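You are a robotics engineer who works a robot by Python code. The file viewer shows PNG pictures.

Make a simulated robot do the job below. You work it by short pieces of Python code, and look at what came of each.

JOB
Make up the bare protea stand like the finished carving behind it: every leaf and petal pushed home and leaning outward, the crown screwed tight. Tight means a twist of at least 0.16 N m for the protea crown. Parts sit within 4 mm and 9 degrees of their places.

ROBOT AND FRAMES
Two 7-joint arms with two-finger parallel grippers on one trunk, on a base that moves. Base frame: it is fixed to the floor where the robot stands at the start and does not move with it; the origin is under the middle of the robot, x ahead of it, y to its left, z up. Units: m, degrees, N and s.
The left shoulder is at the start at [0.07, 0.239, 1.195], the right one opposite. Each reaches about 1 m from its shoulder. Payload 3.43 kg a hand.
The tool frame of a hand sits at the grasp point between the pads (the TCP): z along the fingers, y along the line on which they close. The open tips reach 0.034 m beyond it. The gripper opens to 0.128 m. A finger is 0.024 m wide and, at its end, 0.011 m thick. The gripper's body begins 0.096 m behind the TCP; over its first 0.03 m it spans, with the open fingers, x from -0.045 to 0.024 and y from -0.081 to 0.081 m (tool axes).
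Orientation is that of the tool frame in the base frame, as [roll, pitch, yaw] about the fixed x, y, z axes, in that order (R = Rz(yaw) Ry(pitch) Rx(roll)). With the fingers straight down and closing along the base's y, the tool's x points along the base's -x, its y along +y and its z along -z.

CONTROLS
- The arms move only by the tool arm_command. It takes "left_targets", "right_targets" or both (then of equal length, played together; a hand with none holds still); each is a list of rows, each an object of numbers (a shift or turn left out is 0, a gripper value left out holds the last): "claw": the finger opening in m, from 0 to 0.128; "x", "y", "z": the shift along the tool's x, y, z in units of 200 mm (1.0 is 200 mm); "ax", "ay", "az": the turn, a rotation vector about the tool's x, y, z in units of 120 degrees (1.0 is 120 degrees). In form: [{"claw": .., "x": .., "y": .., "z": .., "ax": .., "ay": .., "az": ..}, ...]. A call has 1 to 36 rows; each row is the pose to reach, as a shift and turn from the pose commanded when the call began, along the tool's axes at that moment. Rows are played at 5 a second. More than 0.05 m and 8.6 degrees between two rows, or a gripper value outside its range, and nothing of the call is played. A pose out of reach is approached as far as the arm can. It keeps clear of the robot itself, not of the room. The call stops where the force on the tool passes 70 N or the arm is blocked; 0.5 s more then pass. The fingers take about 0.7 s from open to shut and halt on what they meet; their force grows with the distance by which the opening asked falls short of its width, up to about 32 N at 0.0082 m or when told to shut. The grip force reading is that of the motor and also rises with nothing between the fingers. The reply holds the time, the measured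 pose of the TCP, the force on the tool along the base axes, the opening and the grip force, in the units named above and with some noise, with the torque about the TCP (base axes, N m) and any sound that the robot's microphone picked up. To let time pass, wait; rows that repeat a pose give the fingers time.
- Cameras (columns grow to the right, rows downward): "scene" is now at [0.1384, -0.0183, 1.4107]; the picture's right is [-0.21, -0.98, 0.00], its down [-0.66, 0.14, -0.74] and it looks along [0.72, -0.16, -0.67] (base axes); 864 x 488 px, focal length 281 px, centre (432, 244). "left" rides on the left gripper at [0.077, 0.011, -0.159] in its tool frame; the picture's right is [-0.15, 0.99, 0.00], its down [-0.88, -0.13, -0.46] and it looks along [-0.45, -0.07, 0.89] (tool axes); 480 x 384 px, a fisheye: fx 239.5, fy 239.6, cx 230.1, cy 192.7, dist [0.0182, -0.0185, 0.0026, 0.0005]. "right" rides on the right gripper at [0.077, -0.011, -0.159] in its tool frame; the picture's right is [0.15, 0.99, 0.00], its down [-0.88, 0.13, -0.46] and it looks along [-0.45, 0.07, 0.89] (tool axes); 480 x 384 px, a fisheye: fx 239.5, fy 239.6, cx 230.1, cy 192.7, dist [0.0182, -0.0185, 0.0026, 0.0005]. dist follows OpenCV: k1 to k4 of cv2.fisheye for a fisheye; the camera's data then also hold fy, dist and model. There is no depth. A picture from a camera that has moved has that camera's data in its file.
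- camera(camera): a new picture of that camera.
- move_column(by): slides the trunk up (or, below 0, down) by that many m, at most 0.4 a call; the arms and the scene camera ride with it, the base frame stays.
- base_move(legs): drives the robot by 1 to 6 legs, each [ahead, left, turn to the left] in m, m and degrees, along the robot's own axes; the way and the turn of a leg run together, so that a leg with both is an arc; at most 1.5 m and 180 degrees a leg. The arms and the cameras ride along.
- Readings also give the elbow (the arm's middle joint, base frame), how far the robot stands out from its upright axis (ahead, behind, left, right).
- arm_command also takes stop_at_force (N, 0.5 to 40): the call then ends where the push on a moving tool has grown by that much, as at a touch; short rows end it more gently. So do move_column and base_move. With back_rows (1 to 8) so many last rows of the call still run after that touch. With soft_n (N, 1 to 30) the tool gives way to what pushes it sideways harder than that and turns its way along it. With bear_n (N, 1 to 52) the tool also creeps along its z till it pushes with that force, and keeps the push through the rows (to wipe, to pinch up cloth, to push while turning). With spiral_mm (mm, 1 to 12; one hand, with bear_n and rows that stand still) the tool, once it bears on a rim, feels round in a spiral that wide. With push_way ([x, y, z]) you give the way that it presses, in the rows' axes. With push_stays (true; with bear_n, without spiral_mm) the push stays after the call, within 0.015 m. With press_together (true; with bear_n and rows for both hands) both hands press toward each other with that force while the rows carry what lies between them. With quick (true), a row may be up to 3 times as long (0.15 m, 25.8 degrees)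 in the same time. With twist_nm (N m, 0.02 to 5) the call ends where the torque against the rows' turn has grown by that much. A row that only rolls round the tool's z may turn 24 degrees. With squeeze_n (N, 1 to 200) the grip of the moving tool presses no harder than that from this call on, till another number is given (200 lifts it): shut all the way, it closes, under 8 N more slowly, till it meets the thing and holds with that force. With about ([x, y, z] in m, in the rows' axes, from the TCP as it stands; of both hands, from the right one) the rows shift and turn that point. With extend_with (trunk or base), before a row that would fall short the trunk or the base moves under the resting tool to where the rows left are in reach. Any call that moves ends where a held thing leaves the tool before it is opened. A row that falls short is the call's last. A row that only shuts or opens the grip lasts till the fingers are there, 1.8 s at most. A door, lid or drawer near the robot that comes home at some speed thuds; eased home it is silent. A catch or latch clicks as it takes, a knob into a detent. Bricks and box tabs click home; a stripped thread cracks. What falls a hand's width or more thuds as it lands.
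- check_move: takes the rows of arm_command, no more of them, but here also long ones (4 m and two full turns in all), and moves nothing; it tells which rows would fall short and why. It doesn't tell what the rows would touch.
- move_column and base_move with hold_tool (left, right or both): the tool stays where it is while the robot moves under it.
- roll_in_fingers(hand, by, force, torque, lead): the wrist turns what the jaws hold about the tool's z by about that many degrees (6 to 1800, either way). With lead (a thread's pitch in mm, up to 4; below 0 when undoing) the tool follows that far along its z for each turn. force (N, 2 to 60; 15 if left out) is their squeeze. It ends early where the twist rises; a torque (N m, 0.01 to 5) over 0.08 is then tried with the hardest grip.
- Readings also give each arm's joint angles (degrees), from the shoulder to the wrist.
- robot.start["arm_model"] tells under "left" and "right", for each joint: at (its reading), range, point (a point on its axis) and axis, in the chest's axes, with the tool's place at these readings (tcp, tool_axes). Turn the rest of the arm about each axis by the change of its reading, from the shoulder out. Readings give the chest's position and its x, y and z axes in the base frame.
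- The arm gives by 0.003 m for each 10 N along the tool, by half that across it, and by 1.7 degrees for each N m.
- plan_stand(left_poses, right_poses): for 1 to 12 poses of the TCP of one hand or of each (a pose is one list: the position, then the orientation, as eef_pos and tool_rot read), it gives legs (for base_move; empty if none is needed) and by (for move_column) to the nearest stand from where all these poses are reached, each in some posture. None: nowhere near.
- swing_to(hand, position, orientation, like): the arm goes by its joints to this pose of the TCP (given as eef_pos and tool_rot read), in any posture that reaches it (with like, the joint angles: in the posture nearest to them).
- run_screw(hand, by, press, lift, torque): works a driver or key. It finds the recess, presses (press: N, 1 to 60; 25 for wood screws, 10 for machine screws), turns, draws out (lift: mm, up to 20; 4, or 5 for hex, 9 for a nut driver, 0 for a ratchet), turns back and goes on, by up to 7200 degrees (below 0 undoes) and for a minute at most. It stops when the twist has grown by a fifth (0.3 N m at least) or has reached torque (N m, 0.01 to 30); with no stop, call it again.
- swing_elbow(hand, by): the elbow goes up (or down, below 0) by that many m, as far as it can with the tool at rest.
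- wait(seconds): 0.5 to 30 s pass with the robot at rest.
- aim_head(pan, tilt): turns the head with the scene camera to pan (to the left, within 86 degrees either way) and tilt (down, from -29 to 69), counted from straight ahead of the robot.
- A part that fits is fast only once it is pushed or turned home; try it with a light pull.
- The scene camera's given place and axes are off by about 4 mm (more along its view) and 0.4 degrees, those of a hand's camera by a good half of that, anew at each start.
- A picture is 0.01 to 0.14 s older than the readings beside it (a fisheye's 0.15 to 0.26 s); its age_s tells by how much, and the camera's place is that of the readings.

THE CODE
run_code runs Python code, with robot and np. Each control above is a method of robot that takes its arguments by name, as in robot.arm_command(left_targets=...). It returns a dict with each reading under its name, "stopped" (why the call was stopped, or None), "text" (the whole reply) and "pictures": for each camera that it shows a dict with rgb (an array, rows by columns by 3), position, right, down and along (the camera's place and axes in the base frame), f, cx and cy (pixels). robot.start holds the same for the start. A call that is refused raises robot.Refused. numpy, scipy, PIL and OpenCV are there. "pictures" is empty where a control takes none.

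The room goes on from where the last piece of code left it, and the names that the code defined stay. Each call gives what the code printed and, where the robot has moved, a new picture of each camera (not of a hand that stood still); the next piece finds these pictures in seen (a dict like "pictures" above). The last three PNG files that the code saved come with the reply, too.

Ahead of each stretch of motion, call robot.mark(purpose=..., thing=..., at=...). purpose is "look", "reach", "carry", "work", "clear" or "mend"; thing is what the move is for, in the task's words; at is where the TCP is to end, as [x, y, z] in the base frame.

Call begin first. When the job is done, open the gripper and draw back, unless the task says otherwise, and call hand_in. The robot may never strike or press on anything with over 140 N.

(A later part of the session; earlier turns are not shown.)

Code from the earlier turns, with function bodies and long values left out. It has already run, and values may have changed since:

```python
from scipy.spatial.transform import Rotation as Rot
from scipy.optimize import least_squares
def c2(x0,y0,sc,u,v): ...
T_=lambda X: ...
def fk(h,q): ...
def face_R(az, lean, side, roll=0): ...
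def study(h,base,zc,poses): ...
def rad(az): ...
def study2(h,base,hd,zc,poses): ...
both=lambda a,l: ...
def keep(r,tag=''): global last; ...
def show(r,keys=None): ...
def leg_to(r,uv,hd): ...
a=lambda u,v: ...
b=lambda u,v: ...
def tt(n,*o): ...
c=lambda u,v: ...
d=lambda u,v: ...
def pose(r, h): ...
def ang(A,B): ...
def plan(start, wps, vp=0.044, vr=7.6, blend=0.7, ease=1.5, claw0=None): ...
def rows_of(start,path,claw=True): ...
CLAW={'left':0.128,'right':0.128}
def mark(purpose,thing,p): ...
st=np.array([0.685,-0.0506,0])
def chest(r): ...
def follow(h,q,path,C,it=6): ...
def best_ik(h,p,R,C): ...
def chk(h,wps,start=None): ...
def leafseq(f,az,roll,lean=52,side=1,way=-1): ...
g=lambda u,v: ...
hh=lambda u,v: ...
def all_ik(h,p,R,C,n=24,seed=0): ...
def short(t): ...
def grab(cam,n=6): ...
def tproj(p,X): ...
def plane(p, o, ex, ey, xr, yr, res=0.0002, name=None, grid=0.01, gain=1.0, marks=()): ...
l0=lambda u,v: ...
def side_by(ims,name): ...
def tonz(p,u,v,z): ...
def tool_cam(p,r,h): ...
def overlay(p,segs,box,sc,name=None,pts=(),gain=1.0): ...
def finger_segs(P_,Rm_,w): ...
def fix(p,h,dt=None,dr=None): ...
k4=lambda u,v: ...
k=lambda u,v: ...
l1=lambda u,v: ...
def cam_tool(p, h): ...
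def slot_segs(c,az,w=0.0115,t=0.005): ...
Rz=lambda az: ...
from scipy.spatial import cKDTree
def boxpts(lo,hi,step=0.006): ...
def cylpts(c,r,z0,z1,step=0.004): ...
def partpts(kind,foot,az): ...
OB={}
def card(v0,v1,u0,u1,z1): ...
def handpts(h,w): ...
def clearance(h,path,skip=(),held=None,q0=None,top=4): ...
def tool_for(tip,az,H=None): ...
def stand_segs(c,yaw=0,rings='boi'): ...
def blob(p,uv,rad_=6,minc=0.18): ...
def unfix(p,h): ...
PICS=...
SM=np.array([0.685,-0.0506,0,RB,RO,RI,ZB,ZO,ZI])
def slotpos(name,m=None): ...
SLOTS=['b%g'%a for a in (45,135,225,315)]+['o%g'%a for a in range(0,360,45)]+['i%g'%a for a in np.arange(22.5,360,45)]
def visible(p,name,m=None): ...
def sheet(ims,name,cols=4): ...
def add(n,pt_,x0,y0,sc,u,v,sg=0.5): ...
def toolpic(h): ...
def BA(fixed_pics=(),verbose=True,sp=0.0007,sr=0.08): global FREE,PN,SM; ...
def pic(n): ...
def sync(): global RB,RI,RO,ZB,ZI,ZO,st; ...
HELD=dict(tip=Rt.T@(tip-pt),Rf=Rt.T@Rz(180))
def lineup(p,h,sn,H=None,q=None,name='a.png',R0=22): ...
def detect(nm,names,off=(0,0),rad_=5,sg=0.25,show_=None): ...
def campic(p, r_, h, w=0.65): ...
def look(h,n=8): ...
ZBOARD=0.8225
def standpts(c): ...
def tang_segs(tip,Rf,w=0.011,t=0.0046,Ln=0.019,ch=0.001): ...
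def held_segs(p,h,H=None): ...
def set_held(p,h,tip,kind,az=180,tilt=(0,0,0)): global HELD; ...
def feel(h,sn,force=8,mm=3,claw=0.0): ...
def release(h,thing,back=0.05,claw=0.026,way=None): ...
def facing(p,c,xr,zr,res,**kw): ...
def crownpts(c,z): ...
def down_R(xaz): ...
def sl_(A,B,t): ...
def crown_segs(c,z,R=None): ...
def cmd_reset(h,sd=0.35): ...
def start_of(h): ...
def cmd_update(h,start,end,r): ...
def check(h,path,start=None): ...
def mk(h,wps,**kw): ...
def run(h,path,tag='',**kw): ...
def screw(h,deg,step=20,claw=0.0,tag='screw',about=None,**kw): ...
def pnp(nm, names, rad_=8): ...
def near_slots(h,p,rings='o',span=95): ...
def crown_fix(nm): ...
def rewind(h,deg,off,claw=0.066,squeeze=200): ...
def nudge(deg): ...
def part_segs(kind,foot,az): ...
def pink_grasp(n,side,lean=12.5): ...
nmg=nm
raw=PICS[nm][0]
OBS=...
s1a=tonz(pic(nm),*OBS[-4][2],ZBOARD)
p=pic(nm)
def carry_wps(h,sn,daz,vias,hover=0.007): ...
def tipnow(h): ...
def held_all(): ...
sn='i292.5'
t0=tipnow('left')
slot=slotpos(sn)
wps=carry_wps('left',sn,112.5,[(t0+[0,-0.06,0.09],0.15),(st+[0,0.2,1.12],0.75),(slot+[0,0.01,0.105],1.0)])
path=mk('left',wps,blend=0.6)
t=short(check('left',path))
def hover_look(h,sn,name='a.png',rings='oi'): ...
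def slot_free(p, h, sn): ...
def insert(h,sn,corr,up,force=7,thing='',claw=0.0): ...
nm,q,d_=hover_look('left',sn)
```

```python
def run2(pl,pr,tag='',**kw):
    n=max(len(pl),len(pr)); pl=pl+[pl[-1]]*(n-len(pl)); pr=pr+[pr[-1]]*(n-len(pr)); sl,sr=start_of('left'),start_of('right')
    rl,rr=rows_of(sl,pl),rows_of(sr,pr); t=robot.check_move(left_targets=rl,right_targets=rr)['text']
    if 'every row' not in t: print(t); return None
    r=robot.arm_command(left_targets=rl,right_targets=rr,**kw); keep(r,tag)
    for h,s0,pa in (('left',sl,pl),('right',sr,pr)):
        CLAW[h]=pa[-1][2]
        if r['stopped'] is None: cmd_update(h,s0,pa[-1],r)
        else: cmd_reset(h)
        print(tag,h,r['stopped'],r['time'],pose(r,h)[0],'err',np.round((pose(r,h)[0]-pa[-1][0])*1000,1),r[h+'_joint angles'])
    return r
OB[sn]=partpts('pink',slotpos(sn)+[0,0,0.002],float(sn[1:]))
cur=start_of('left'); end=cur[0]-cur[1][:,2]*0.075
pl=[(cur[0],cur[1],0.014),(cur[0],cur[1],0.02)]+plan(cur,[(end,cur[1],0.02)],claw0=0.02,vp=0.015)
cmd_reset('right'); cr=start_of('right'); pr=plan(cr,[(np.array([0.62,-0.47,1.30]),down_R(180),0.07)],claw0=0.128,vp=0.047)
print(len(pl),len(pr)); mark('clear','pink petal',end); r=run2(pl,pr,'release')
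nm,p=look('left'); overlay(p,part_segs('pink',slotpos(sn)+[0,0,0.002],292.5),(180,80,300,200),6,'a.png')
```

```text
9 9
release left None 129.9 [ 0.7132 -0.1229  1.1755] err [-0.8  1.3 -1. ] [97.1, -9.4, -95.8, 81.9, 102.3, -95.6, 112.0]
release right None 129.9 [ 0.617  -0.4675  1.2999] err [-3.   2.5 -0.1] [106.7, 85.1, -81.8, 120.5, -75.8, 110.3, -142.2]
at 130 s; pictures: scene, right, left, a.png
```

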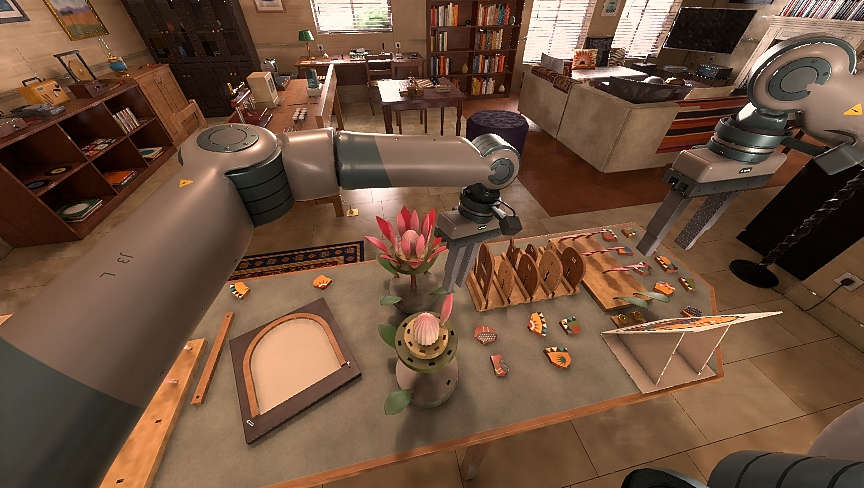

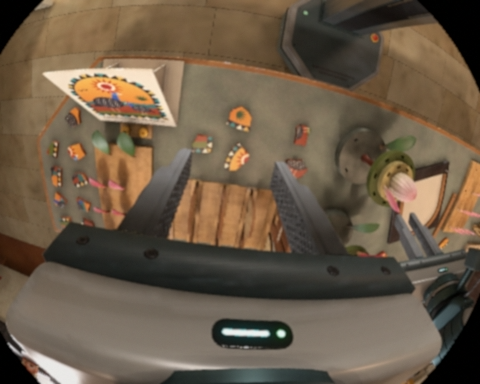

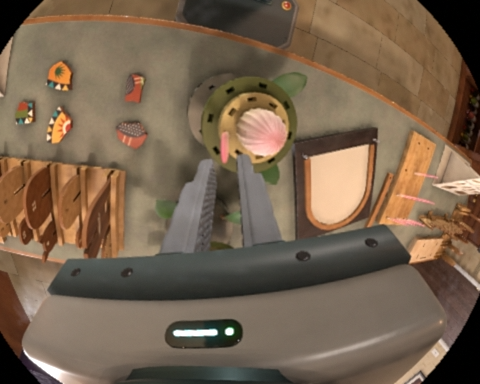

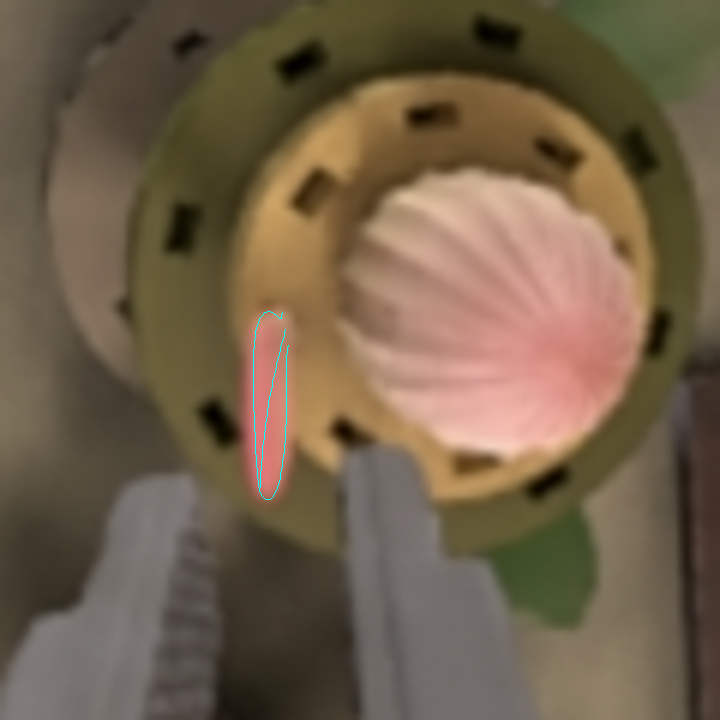

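```python
PICS['R40']=(campic(fix(grab('right',8),'right'),last,'right'),'right',1)
PINK={r_+c_:(u,v-0.0004*i) for i,(r_,u) in enumerate(zip('123',(0.7047,0.7998,0.8950))) for c_,v in zip('abc',(0.6153,0.6814,0.7475))}; del PINK['1c']
for n in PINK:
    if 'p'+n in OB: OB['p'+n]=partpts('pink',(*PINK[n],0.825),180)
EMPTY={'ls1':np.r_[FREE['ls1'][:2],ZBOARD],'ls2':np.r_[FREE['ls2'][:2],ZBOARD],'1a':np.r_[PINK['1a'],ZBOARD]}
def pnp_pts(p,X,rad_=7):
    Xs=[];Q=[]
    for x in X:
        q=blob(p,tproj(p,x),rad_,minc=0.3)
        if q is not None: Xs.append(x); Q.append(q)
    if not Xs: return p,[]
    Xs=np.array(Xs);Q=np.array(Q)
    def f(x):
        e=(tproj(fix(p,None,x[:3],x[3:]),Xs)-Q)/0.35; nr=np.linalg.norm(e,axis=1,keepdims=True)+1e-9
        return np.r_[(e*np.sqrt(4*np.log1p(nr**2/4))/nr).ravel(),x[:3]/0.001,x[3:]/np.radians(0.1)]
    x=least_squares(f,np.zeros(6),x_scale=1e-3).x; q=fix(p,None,x[:3],x[3:])
    return q,np.round(tproj(q,Xs)-Q,1).tolist()
def free_view(p,h,X):
    uv=tproj(p,X)
    if not(14<uv[0]<466 and 14<uv[1]<215): return False
    c=T_(p['position']); ln=X+(c-X)*np.linspace(0.03,0.9,120)[:,None]; pt,Rt=cam_tool(p,h); hp=handpts(h,max(CLAW[h],0.006))
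    O=np.vstack([np.vstack([hp['finger'],hp['body']])@Rt.T+pt]+[v for k_,v in OB.items() if k_[0] in 'pr' and k_!='rack' or k_.startswith('leaf')])
    return cKDTree(O).query(ln)[0].min()>0.008
def board_look(h,marks):
    nm,p=look(h); q,e=pnp_pts(p,[x for x in marks.values() if free_view(p,h,x)])
    print(nm,'board res',e,'shift',np.round((cam_tool(q,h)[0]-cam_tool(p,h)[0])*1000,1)); return nm,q
def to_pink(n,side,dz=0.0):
    pg,Rg=pink_grasp(n,side); cur=start_of('left')
    a0=np.degrees(np.arctan2(cur[1][1,0],cur[1][0,0])); 
    mid=st+[0.02,0.17,1.185+dz]
    wps=[(mid,yawmix(cur[1],Rg,0.3),0.028),(pg-Rg[:,2]*0.14+[0,-0.09,0],yawmix(cur[1],Rg,0.92),0.03),(pg-Rg[:,2]*0.075,Rg,0.03),(pg,Rg,0.026,0.55)]
    path=mk('left',wps,blend=0.55); t=short(check('left',path)); print(len(path),t,clearance('left',path,top=4))
    if t!='OK': return None
    mark('reach','pink petal',pg); r=run('left',path,'at '+n); nm,q=board_look('left',EMPTY)
    pt,Rt=cam_tool(q,'left'); err=pg-pt; print('to go mm',np.round(err*1000,1))
    overlay(q,part_segs('pink',(*PINK[n],0.825),180)+slot_segs((*PINK[n],ZBOARD),0),(195,125,260,215),8,'a.png')
    return err,Rg
WAY=[0]
def yawmix(A,B,t):
    # turn about the vertical by the way given in WAY[0] (0: the short way), lean blended in the turning frame
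    a=np.degrees(np.arctan2(A[1,0],A[0,0])); b=np.degrees(np.arctan2(B[1,0],B[0,0])); d_=(b-a+180)%360-180
    if WAY[0]*d_<0: d_+=360*np.sign(WAY[0])
    return Rz(a+d_*t)@sl_(Rz(a).T@A,Rz(b).T@B,t)
res=to_pink('2a',-1)
```

```text
23 OK p2a-finger 12@23 | i292.5-finger 18@1 | p2b-finger 42@23 | boardL-finger 47@23
at 2a | stopped: None | t 136.0 | p [0.779  0.6135 0.909 ] err mm [-0.5 -1.4  1. ] deg 0.4 | F [-0.3  0.7 -0.5] | w 0.0266 0.2 | q [77.6, 69.2, -114.2, 84.3, 83.8, -42.0, -70.4] 
L41 board res [[0.1, 0.1], [-0.2, -0.0], [0.1, -0.2]] shift [ 0.7  0.8 -0.1]
to go mm [-0.2  0.7 -0.4]
at 136 s; pictures: scene, left, a.png
```

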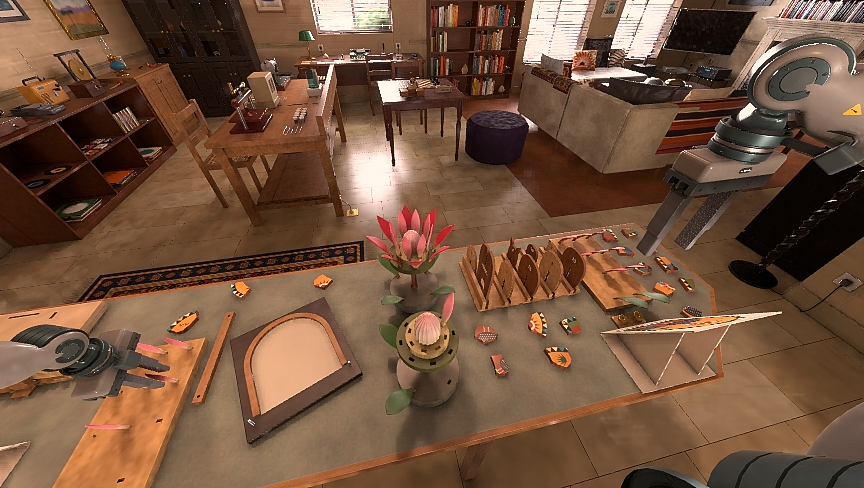

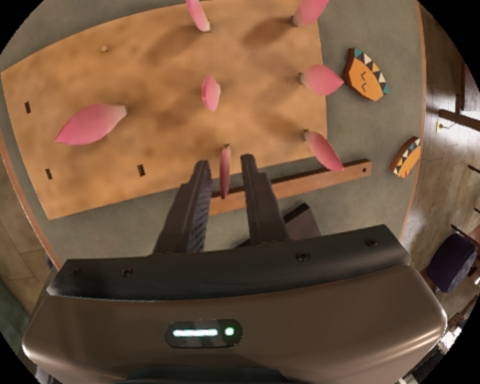

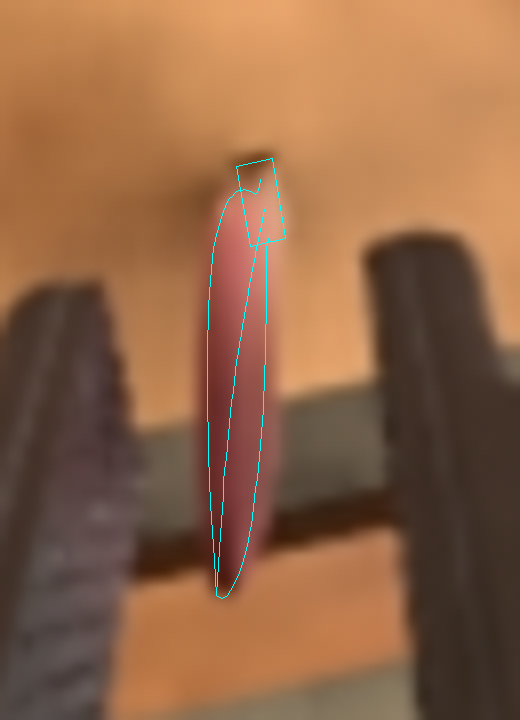

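```python
def grip_pink(n,res):
    err,Rg=res; cur=start_of('left'); p_=cur[0]+(err if np.linalg.norm(err)>0.0012 else 0)
    r=run('left',([(p_,Rg,0.016)] if np.linalg.norm(err)>0.0012 else [])+[(p_,Rg,0.0)],'grip '+n); print('M',T_(r['left_wrist_torque']))
    nm,q=board_look('left',EMPTY); set_held(q,'left',np.r_[PINK[n],ZBOARD-0.017],'pink')
    im=overlay(q,slot_segs((*PINK[n],ZBOARD),0),(212,134,242,164),12,gain=1.2); im.save('b.png')
    del OB['p'+n]; EMPTY[n]=np.r_[PINK[n],ZBOARD]; return r
def carry_pink(sn,daz,vias=None,go=True):
    t0=tipnow('left'); slot=slotpos(sn)
    vias=vias or [(st+[0,0.2,1.12],0.8),(slot+[0,0.01,0.105],1.0)]
    wps=[(start_of('left')[0]+[0,0,0.05],start_of('left')[1],0,0.55)]+carry_wps('left',sn,daz,[(t0+[0,-0.05,0.15],0.12)]+vias)
    path=mk('left',wps,blend=0.5); t=short(check('left',path))
    lat=max([np.hypot(*(a_+b_@HELD['tip']-t0)[:2]) for a_,b_,_ in path if (a_+b_@HELD['tip'])[2]<ZBOARD+0.006]+[0])
    print(len(path),t,'lat %.1f'%(lat*1000),clearance('left',path[3:],held=held_all(),top=5))
    if t!='OK' or not go or len(path)>36: return None
    mark('carry','pink petal',tool_for(slot-[0,0,0.017],float(sn[1:]))[0]); r=run('left',path,'carry'); return hover_look('left',sn)
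r=grip_pink('2a',res); sn='i247.5'; out=carry_pink(sn,67.5)
```

```text
grip 2a | stopped: None | t 136.6 | p [0.7788 0.6138 0.9091] err mm [-0.2  0.3  0.1] deg 0.4 | F [-0.4  0.1  0.7] | w 0.0048 32.0 | q [77.6, 69.2, -114.1, 84.2, 84.0, -42.1, -70.5] 
M [-0.0094  0.0285  0.    ]
L42 board res [[0.1, 0.0], [-0.1, 0.1], [0.1, -0.1]] shift [ 0.5 -0.3 -0.1]
in hand [ 0.002 -0.002  0.105]
26 OK lat 0.5 stand-held 8@23 | crown-held 12@21 | i292.5-held 18@23 | i292.5-finger 22@23 | crown-finger 30@23
carry | stopped: None | t 143.1 | p [ 0.6628 -0.1096  1.1269] err mm [2.  0.4 0.1] deg 0.3 | F [-0.2  0.2  0. ] | w 0.0048 32.0 | q [98.2, -9.2, -102.8, 98.9, 94.1, -86.8, 83.4] 
L43 {'o90': [0.0, -0.01], 'o135': [-0.01, -0.02], 'o180': [-1.75, -2.99], 'o225': [-0.06, -0.27], 'i112.5': [-0.04, 0.1], 'i157.5': [-0.01, 0.13], 'i202.5': [0.06, 0.1]}
pnp shift mm [-0.7 -0.6 -0.3] | tip-slot (out,tan,up) [0.3 1.1 6.1] | tilt [ 0.2 -0.2 -0. ]
at 143 s; pictures: scene, left, b.png, a.png
```

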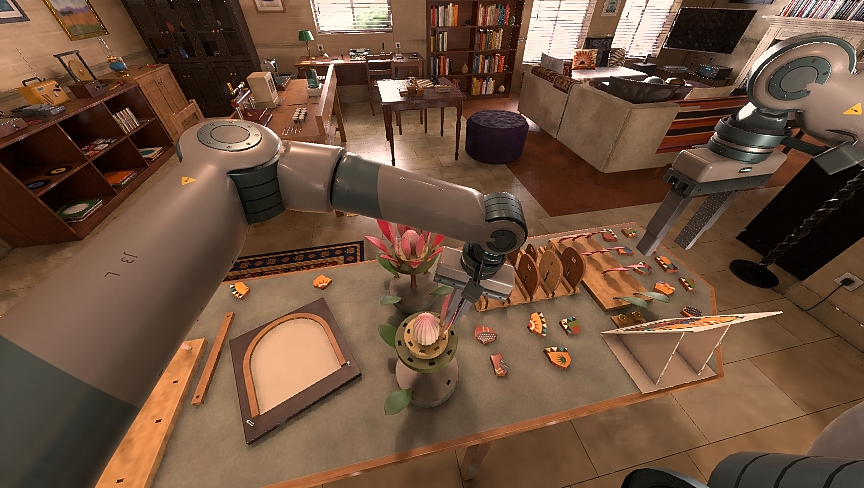

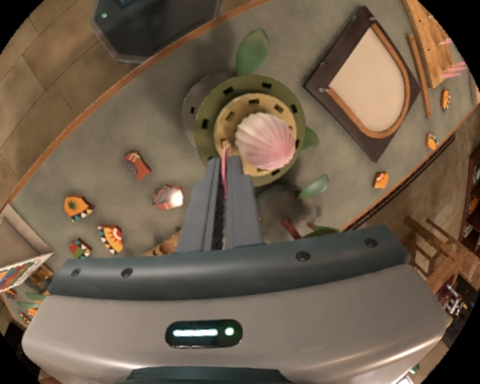

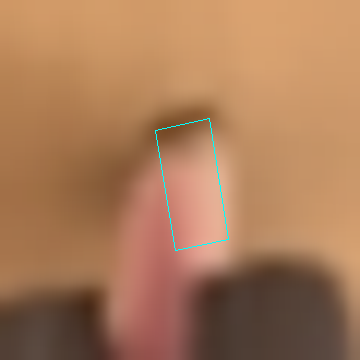

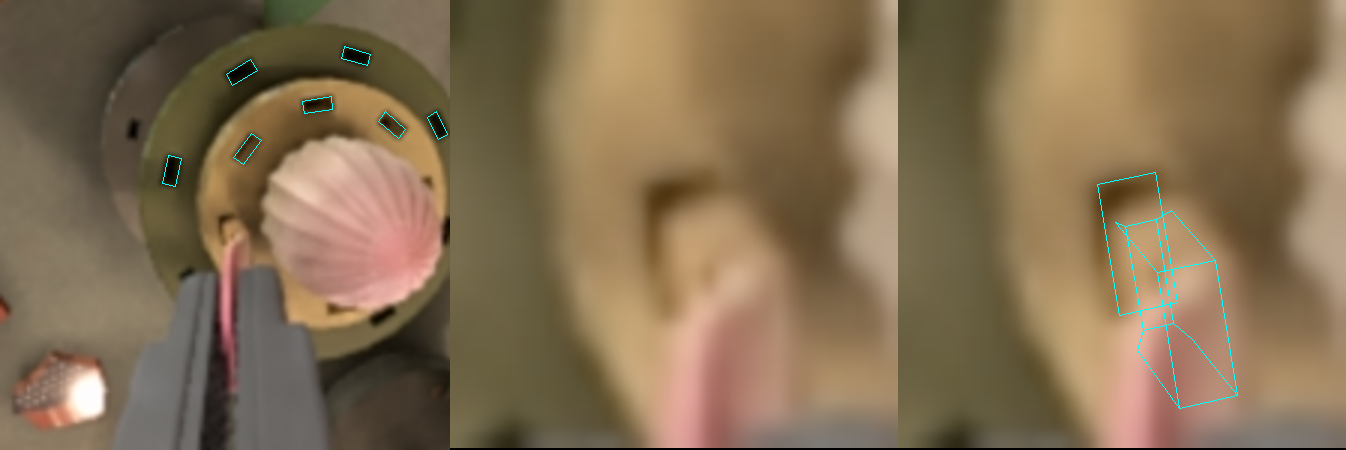

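```python
def let_go(h,sn,kind,thing,back=0.072,claw=0.02):
    OB[sn]=partpts(kind,slotpos(sn)+[0,0,0.002],float(sn[1:])); cur=start_of(h); end=cur[0]-cur[1][:,2]*back
    path=[(cur[0],cur[1],claw)]+plan(cur,[(end,cur[1],claw)],claw0=claw,vp=0.03)
    mark('clear',thing,end); r=run(h,path,'release '+sn); nm,p=look(h,4)
    overlay(p,part_segs(kind,slotpos(sn)+[0,0,0.002],float(sn[1:])),(160,70,310,210),4,'c.png')
def finish_pink(sn,out,adj=(0,0)):
    d_=out[2]; dd=insert('left',sn,-d_[:2]+adj,d_[2],thing='pink petal')
    nm,q,d2=hover_look('left',sn)
    if d2[2]<-15.3: let_go('left',sn,'pink','pink petal'); return True
    return False
ok=finish_pink(sn,out,(0,0.3))
```

```text
insert i247.5 stopped in row 8 (left hand):  | t 145.6 | tip-slot (out,tan,up) [ -0.4   0.6 -17.5] | went down 24.5 of 23.1 | F [ 2.3 -0.   1.7] | w 0.0048
L44 {'o90': [0.04, 0.14], 'o135': [-0.05, -0.12], 'o180': [-1.99, -3.34], 'o225': [0.17, -0.19], 'i112.5': [-0.18, -0.05], 'i157.5': [0.06, 0.5], 'i202.5': [-0.0, -0.04]}
pnp shift mm [-0.2 -0.2 -0.6] | tip-slot (out,tan,up) [ -0.3   0.4 -17.7] | tilt [-0.1 -0.3  0. ]
release i247.5 | stopped: None | t 147.4 | p [ 0.6552 -0.1218  1.1719] err mm [-0.4  1.8 -0.8] deg 0.3 | F [-0.7 -0.   0.1] | w 0.0196 0.0 | q [101.1, -10.1, -98.3, 97.7, 97.9, -90.5, 83.0]
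at 147 s; pictures: scene, left, a.png, c.png
```

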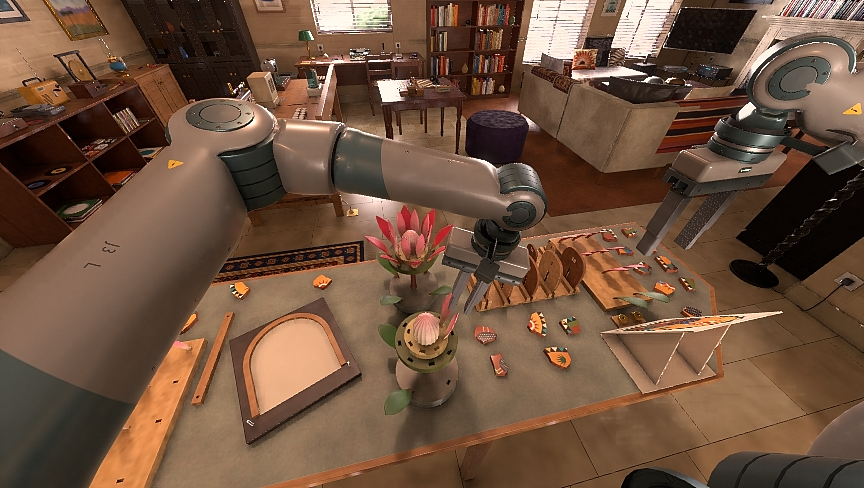

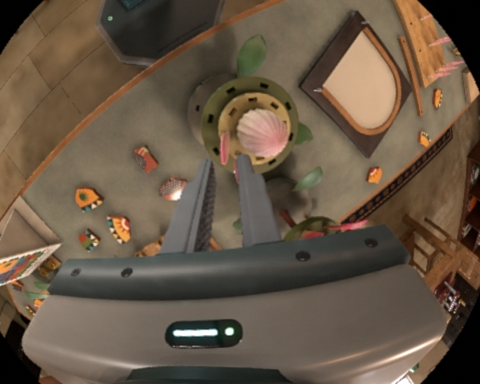

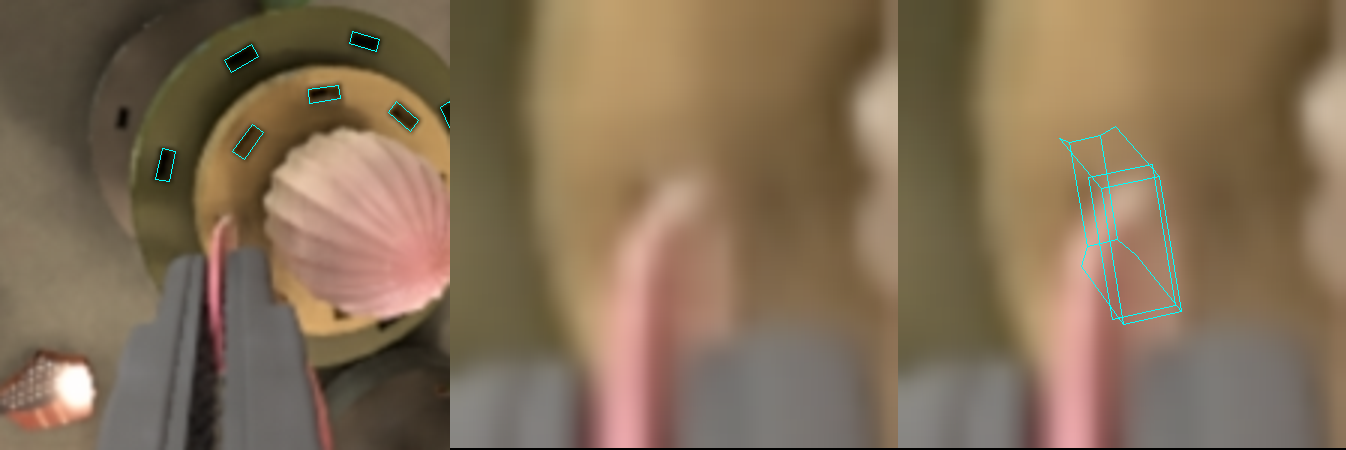

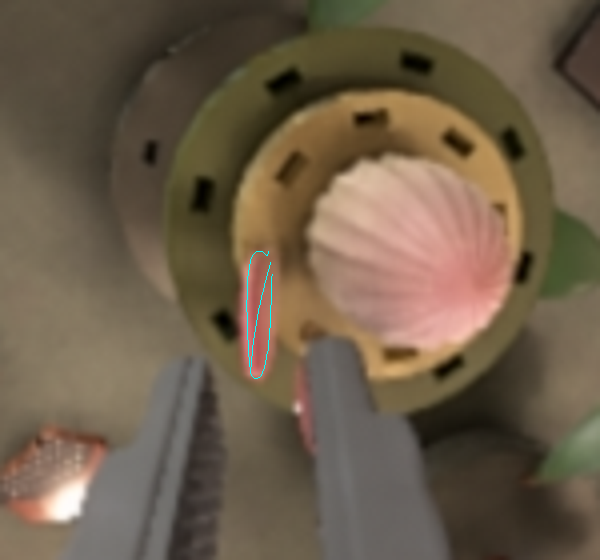

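```python
def fetch_pink(n,side,sn,daz,vias=None,dz=0.0):
    res=to_pink(n,side,dz)
    if res is None or np.linalg.norm(res[0])>0.006: return None
    r=grip_pink(n,res)
    if not 0.003<r['left_grip_width']<0.0065: print('odd grip'); return None
    return carry_pink(sn,daz,vias)
sn='i202.5'; out=fetch_pink('1b',-1,sn,22.5,[(st+[-0.03,0.2,1.09],0.8),(slotpos(sn)+[-0.012,0.04,0.065],1.0)])
```

```text
24 OK p1b-finger 12@24 | i247.5-finger 15@1 | i292.5-finger 43@1 | boardL-finger 47@24
at 1b | stopped: None | t 152.9 | p [0.6856 0.6834 0.9085] err mm [1.2 2.  0.5] deg 0.2 | F [-0.3  0.1 -0.4] | w 0.0267 0.1 | q [78.5, 81.0, -118.7, 88.7, 85.7, -37.5, -79.2] 
L46 board res [[0.0, -0.2], [-0.0, 0.0], [-0.0, 0.3]] shift [-0.3 -0.4  0.1]
to go mm [-0.8 -1.5 -0.1]
grip 1b | stopped: None | t 154.4 | p [0.6862 0.6805 0.9069] err mm [ 1.5 -1.5 -1.5] deg 0.5 | F [ 0.2  1.5 -0.1] | w 0.0046 31.8 | q [78.6, 81.0, -118.7, 89.5, 84.3, -37.9, -77.5] 
M [0.1962 0.0438 0.07  ]
L47 board res [[-0.0, -0.2], [-0.1, 0.0], [-0.0, 0.4]] shift [-1.  -0.7  0.4]
in hand [ 0.0011 -0.0018  0.1042]
25 OK lat 0.8 stand-held 8@22 | crown-held 12@22 | i247.5-held 18@22 | i247.5-finger 22@22 | crown-finger 29@22
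carry | stopped: None | t 160.8 | p [ 0.6255 -0.0772  1.1272] err mm [-1.3 -0.7  1.1] deg 0.1 | F [0.2 0.1 0.1] | w 0.0045 32.4 | q [96.3, -3.8, -99.9, 115.8, 83.5, -87.6, 51.9] 
L48 {'o45': [0.01, 0.04], 'o90': [0.11, 0.11], 'o135': [0.14, 0.01], 'o180': [-3.69, -1.52], 'i67.5': [-0.0, -0.1], 'i112.5': [-0.19, 0.17], 'i157.5': [-3.09, -3.84]}
pnp shift mm [-0.3 -1.2 -0.1] | tip-slot (out,tan,up) [2.5 0.9 8.4] | tilt [ 0.  0. -0.]
at 161 s; pictures: scene, left, b.png, a.png
```

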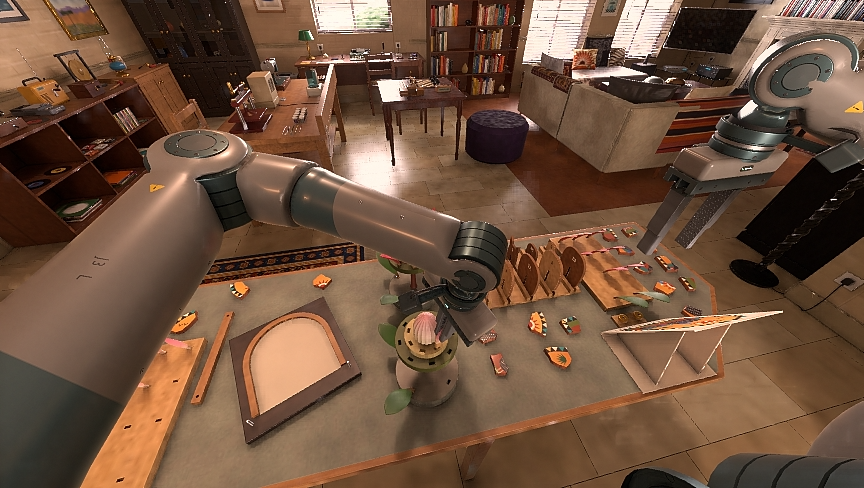

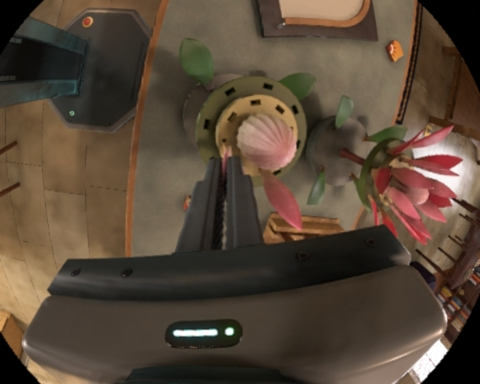

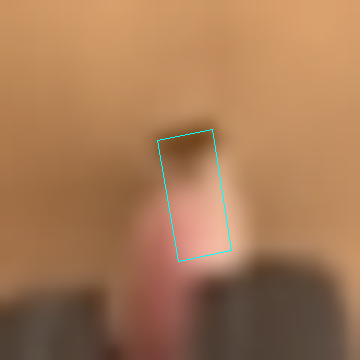

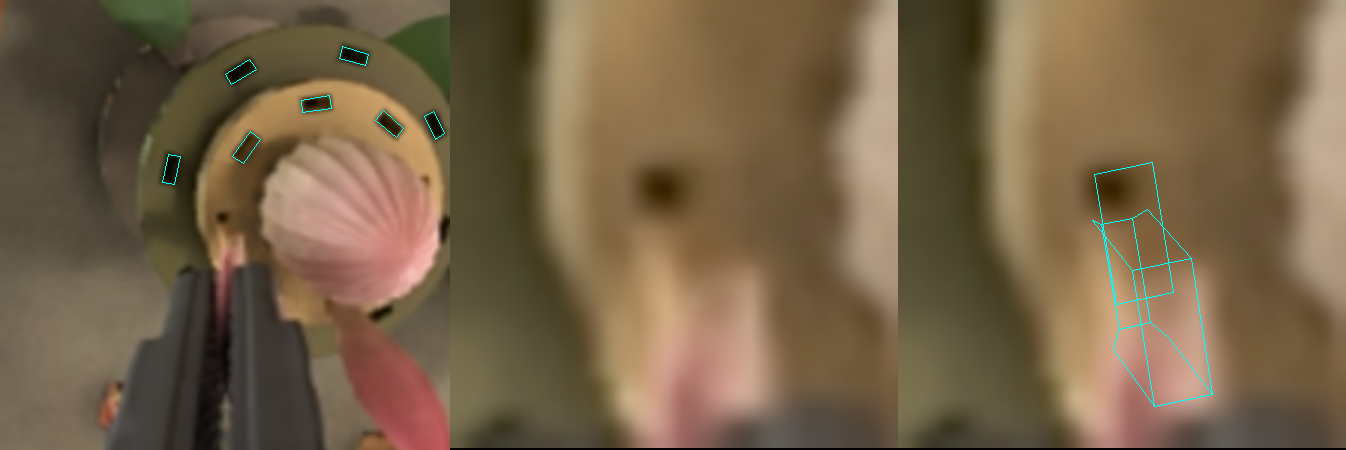

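```python
ok=finish_pink(sn,out,(0.2,0.2))
```

```text
insert i202.5 no stop | t 162.8 | tip-slot (out,tan,up) [ -0.1   0.1 -16.2] | went down 24.5 of 25.4 | F [-1.  -0.1  7.2] | w 0.0045
L49 {'o45': [-0.01, 0.09], 'o90': [0.05, 0.08], 'o135': [0.17, 0.07], 'o180': [-3.71, -1.16], 'i67.5': [-0.0, -0.23], 'i112.5': [0.06, -0.05], 'i157.5': [-0.23, 0.1]}
pnp shift mm [-0.5 -0.3 -0. ] | tip-slot (out,tan,up) [  0.6  -0.4 -16.9] | tilt [0.2 0.4 0. ]
release i202.5 | stopped: None | t 165.0 | p [ 0.6141 -0.0827  1.1682] err mm [ 2.1 -0.4 -4.9] deg 0.1 | F [ 0.2 -0.3  0.5] | w 0.0196 0.1 | q [99.3, -4.3, -95.4, 116.9, 88.0, -90.2, 52.8]
at 165 s; pictures: scene, left, a.png, c.png
```

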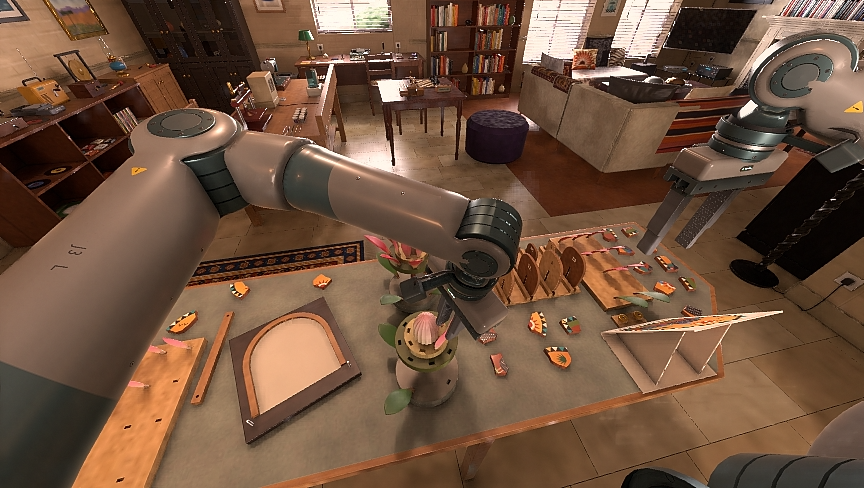

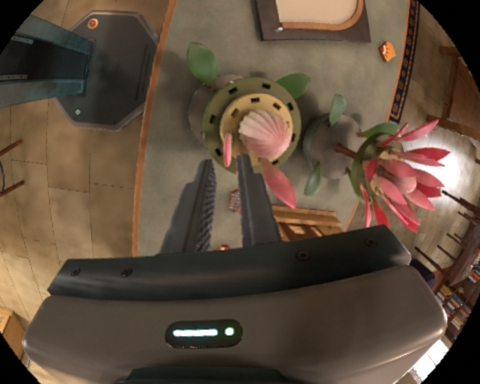

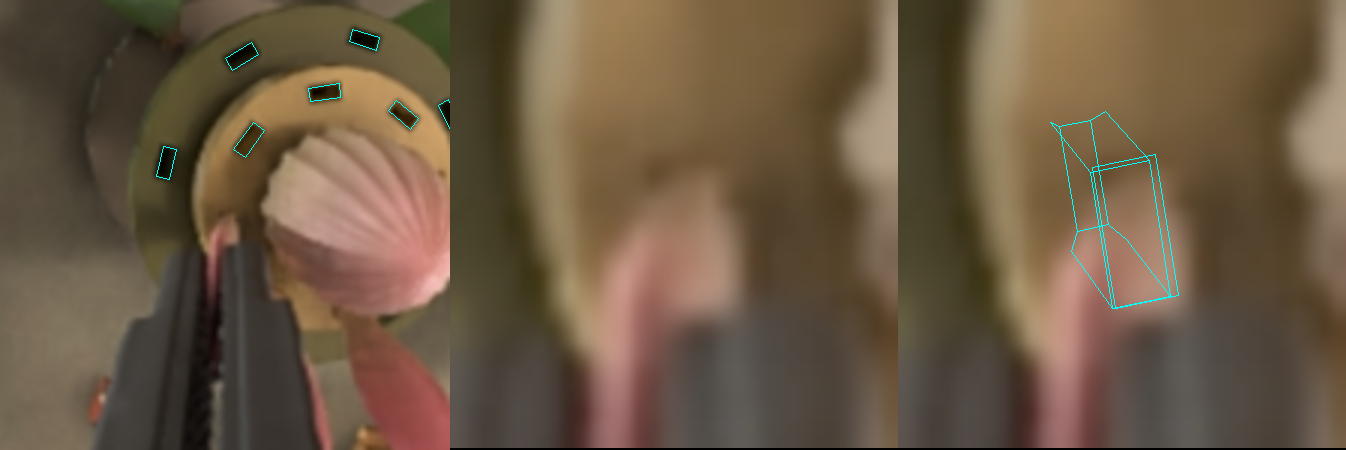

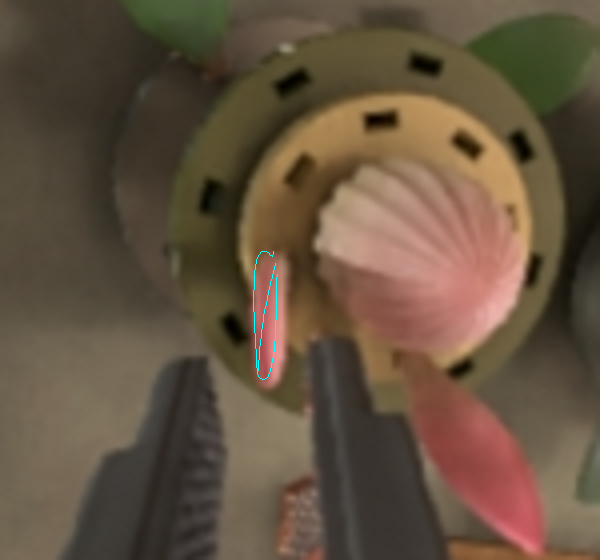

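```python
def to_pink(n,side,dz=0.0):
    pg,Rg=pink_grasp(n,side); cur=start_of('left')
    up=cur[0]+[0,0.015,0.02]; mid=np.array([max(cur[0][0],0.68),st[1]+0.2,1.185+dz])
    wps=[(up,yawmix(cur[1],Rg,0.02),0.024),(mid,yawmix(cur[1],Rg,0.3),0.028),(pg-Rg[:,2]*0.14+[0,-0.09,0],yawmix(cur[1],Rg,0.92),0.03),(pg-Rg[:,2]*0.075,Rg,0.03),(pg,Rg,0.026,0.55)]
    if WAY[0]: wps.insert(2,((mid+wps[2][0])/2,yawmix(cur[1],Rg,0.61),0.03))
    path=mk('left',wps,blend=0.55); t=short(check('left',path)); print(len(path),t,clearance('left',path,top=4))
    if t!='OK' or len(path)>36: return None
    mark('reach','pink petal',pg); r=run('left',path,'at '+n); nm,q=board_look('left',EMPTY)
    pt,Rt=cam_tool(q,'left'); err=pg-pt; print('to go mm',np.round(err*1000,1))
    overlay(q,part_segs('pink',(*PINK[n],0.825),180)+slot_segs((*PINK[n],ZBOARD),0),(195,125,260,215),6,'c.png')
    return err,Rg
def grip_pink(n,res):
    err,Rg=res; cur=start_of('left'); mv=np.linalg.norm(err)>0.002; p_=cur[0]+(err if mv else 0)
    r=run('left',([(p_,cur[1],0.018)] if mv else [])+[(p_,cur[1],0.0)],'grip '+n); print('M',T_(r['left_wrist_torque']))
    nm,q=board_look('left',EMPTY); set_held(q,'left',np.r_[PINK[n],ZBOARD-0.017],'pink')
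    overlay(q,slot_segs((*PINK[n],ZBOARD),0),(212,134,242,164),12,'b.png',gain=1.2)
    del OB['p'+n]; EMPTY[n]=np.r_[PINK[n],ZBOARD]; return r
sn='i157.5'; out=fetch_pink('3a',-1,sn,-22.5,[(st+[-0.02,0.2,1.08],0.8),(slotpos(sn)+[-0.01,0.035,0.055],1.0)])
```

```text
23 OK p3a-finger 12@23 | i202.5-finger 20@1 | p3b-finger 42@23 | boardL-finger 47@23
at 3a | stopped: None | t 171.0 | p [0.8738 0.6119 0.9069] err mm [-0.9 -2.6 -1.1] deg 0.2 | F [-0.2 -0.3  0.3] | w 0.0269 0.1 | q [74.0, 57.7, -106.3, 64.6, 93.3, -46.7, -82.0] 
L51 board res [[-0.1, -0.5], [-0.0, 0.2]] shift [-0.5  1.2 -0.3]
to go mm [1.4 0.5 1.6]
grip 3a | stopped: None | t 171.7 | p [0.8749 0.6146 0.9076] err mm [-0.3  2.2 -0.9] deg 0.2 | F [ 0.2 -0.3  1.1] | w 0.0046 32.0 | q [74.1, 57.7, -106.2, 64.6, 93.3, -47.0, -82.0] 
M [ 0.0222  0.0284 -0.02  ]
L52 board res [[0.0, -0.3], [-0.0, 0.4]] shift [-0.2 -0.5  0. ]
in hand [ 0.0007 -0.0017  0.1045]
24 OK lat 0.3 stand-held 8@21 | crown-held 12@21 | i202.5-held 18@21 | i202.5-finger 22@21 | crown-finger 30@21
carry | stopped: None | t 177.8 | p [ 0.6252 -0.0281  1.1284] err mm [-0.6 -0.3  2.2] deg 0.2 | F [-0.3 -0.9  0.1] | w 0.0047 31.6 | q [96.3, 7.7, -100.8, 128.0, 76.0, -80.2, 9.3] 
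L53 {'o0': [0.03, 0.08], 'o45': [0.01, 0.07], 'o90': [0.01, 0.01], 'o135': [0.09, 0.07], 'i22.5': [0.02, -0.25], 'i67.5': [-0.16, 0.09], 'i112.5': [0.0, 0.0]}
pnp shift mm [-0.5 -0.8  0. ] | tip-slot (out,tan,up) [0.9 1.1 9.1] | tilt [-0.2 -0.  -0. ]
at 178 s; pictures: scene, left, c.png, b.png, a.png
```

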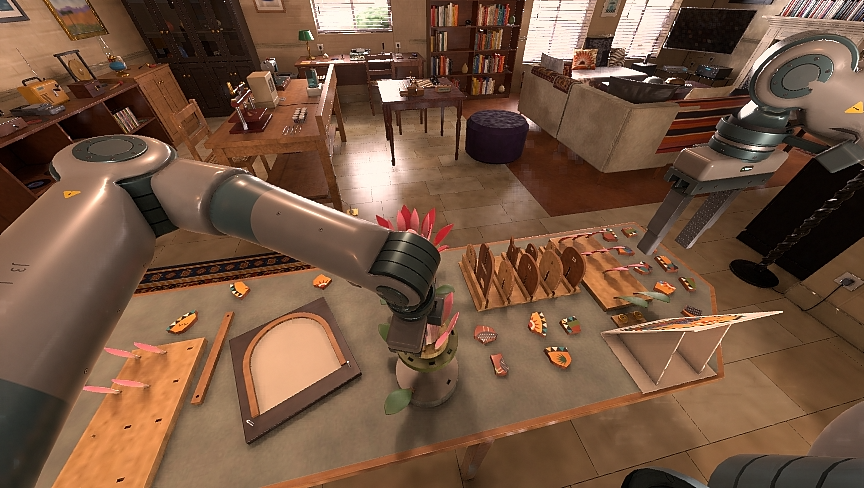

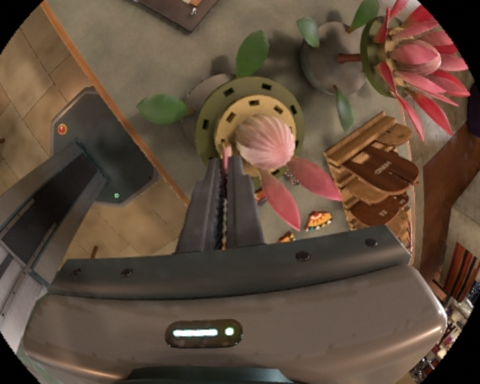

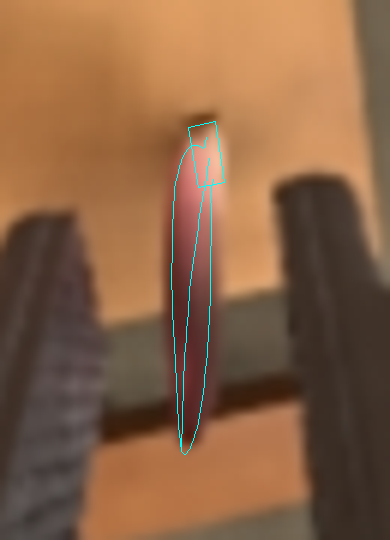

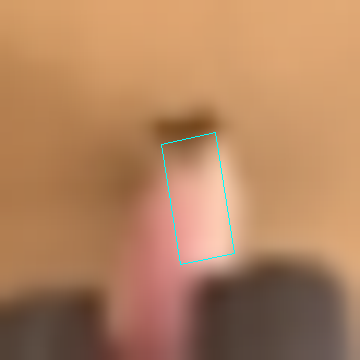

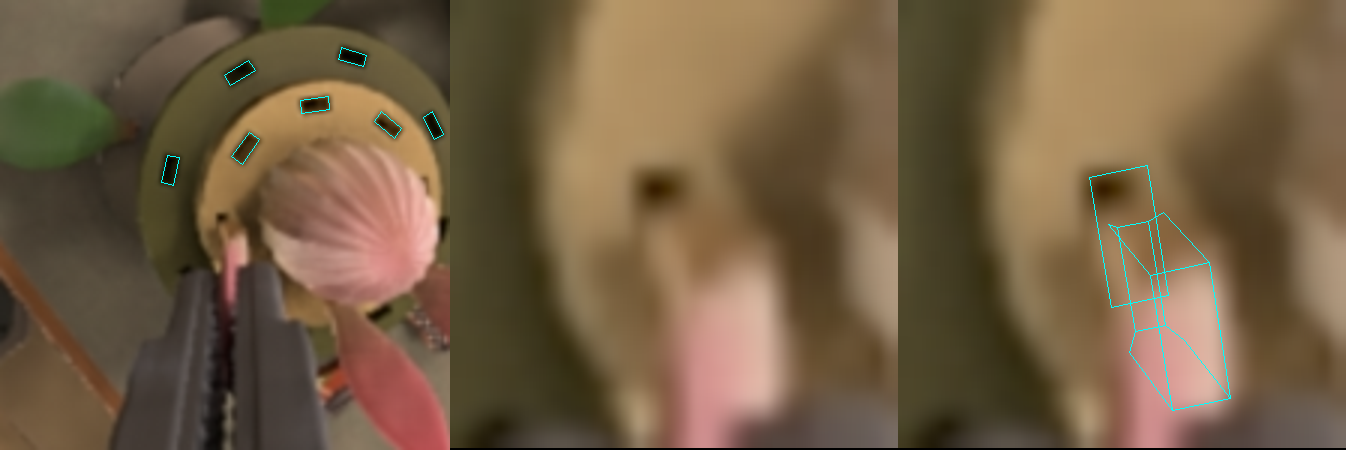

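```python
ok=finish_pink(sn,out,(0.0,0.6))
```

```text
insert i157.5 stopped in row 5 (left hand):  | t 179.3 | tip-slot (out,tan,up) [-0.3 -2.2 -0.4] | went down 9.5 of 26.1 | F [1.4 0.1 2.1] | w 0.0047
L54 {'o0': [0.21, 0.11], 'o45': [0.0, 0.04], 'o90': [0.05, 0.15], 'o135': [0.22, -0.01], 'i22.5': [-0.17, -0.29], 'i67.5': [-0.17, 0.02], 'i112.5': [-0.2, 0.07]}
pnp shift mm [-1.3 -0.7 -0.3] | tip-slot (out,tan,up) [ 1.  -1.2 -1. ] | tilt [-0.2 -0.2 -0. ]
at 179 s; pictures: scene, left, a.png
```

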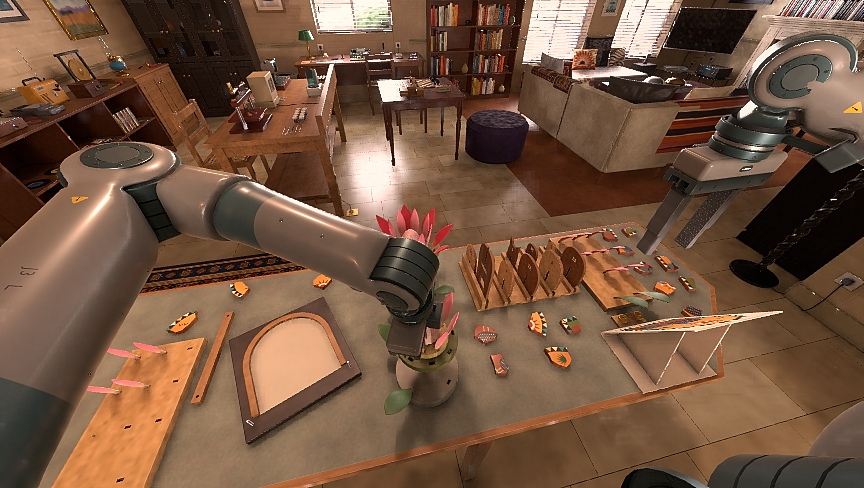

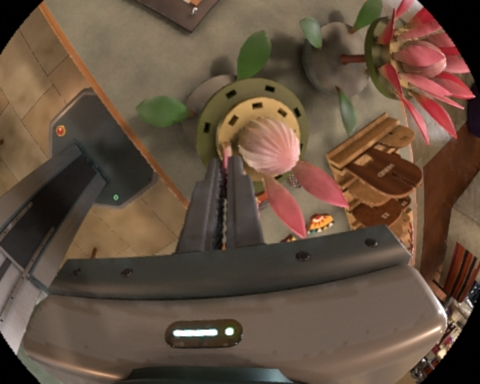

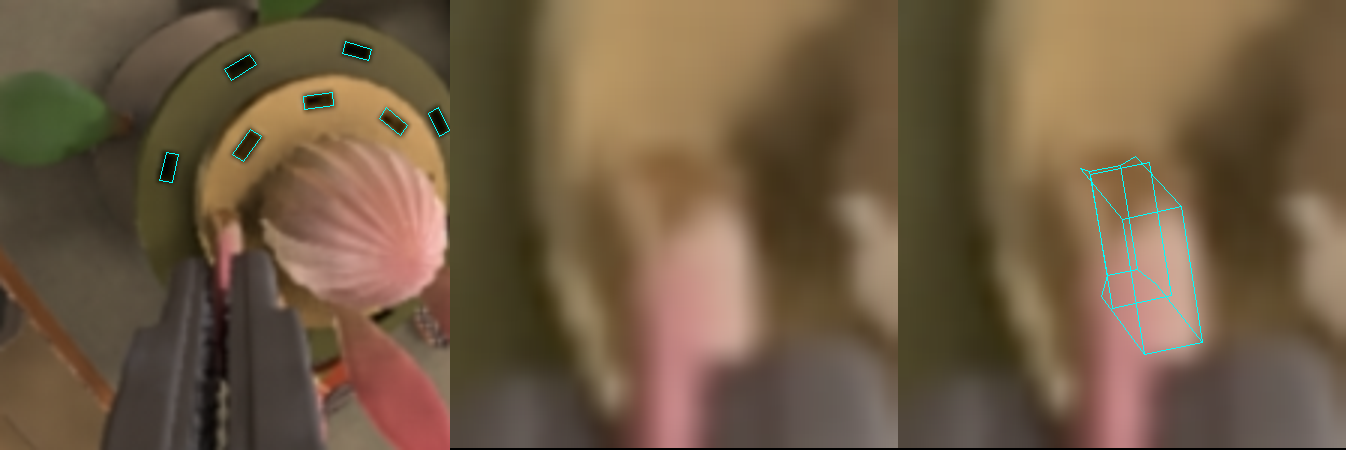

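```python
def reinsert(h,sn,corr,force=7,thing='',claw=0.0):
    az=float(sn[1:])+SM[2]; cur=start_of(h); c_=Rz(az)@np.array([corr[0],corr[1],0])*1e-3; p0=cur[0]+c_
    path=[(cur[0]+c_*0.5+[0,0,0.0015],cur[1],claw),(p0+[0,0,0.0015],cur[1],claw)]+[(p0-[0,0,dz],cur[1],claw) for dz in np.arange(1,28,4.0)*1e-3]
    mark('mend',thing+' into its slot',p0-[0,0,0.017])
    r=robot.arm_command(**{h+'_targets':rows_of(cur,path)},stop_at_force=force); keep(r,'reinsert '+sn)
    P_,R2=pose(r,h); d_=Rz(az).T@(P_+R2@HELD['tip']-slotpos(sn))
    print('reinsert',sn,(r['stopped'] or 'no stop')[:30],'| t',r['time'],'| tip-slot',np.round(d_*1000,1),'| went down %.1f'%((cur[0]-P_)[2]*1000),'| F',np.round(Rz(az).T@T_(r[h+'_force']),1))
dd=reinsert('left',sn,(-0.9,1.6),thing='pink petal'); nm,q,d2=hover_look('left',sn)
if d2[2]<-15.3: let_go('left',sn,'pink','pink petal')
```

```text
reinsert i157.5 stopped in row 9 (left hand):  | t 181.8 | tip-slot [ -2.8   0.2 -17.2] | went down 16.9 | F [0.4 0.8 0.3]
L55 {'o0': [0.12, 0.14], 'o45': [0.01, 0.1], 'o90': [0.08, 0.21], 'o135': [0.07, -0.05], 'i22.5': [-0.16, -0.23], 'i67.5': [-0.21, -0.01], 'i112.5': [-0.08, -0.06]}
pnp shift mm [-2.1 -0.1 -0.8] | tip-slot (out,tan,up) [ -0.4   1.  -18.7] | tilt [-0.1 -0.1 -0. ]
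release i157.5 | stopped: None | t 183.6 | p [ 0.6142 -0.0226  1.1706] err mm [-0.   0.5 -1.7] deg 0.3 | F [-0.1  1.1  1.1] | w 0.0196 0.0 | q [99.8, 8.5, -96.2, 130.5, 81.8, -82.1, 10.1]
at 184 s; pictures: scene, left, a.png, c.png
```

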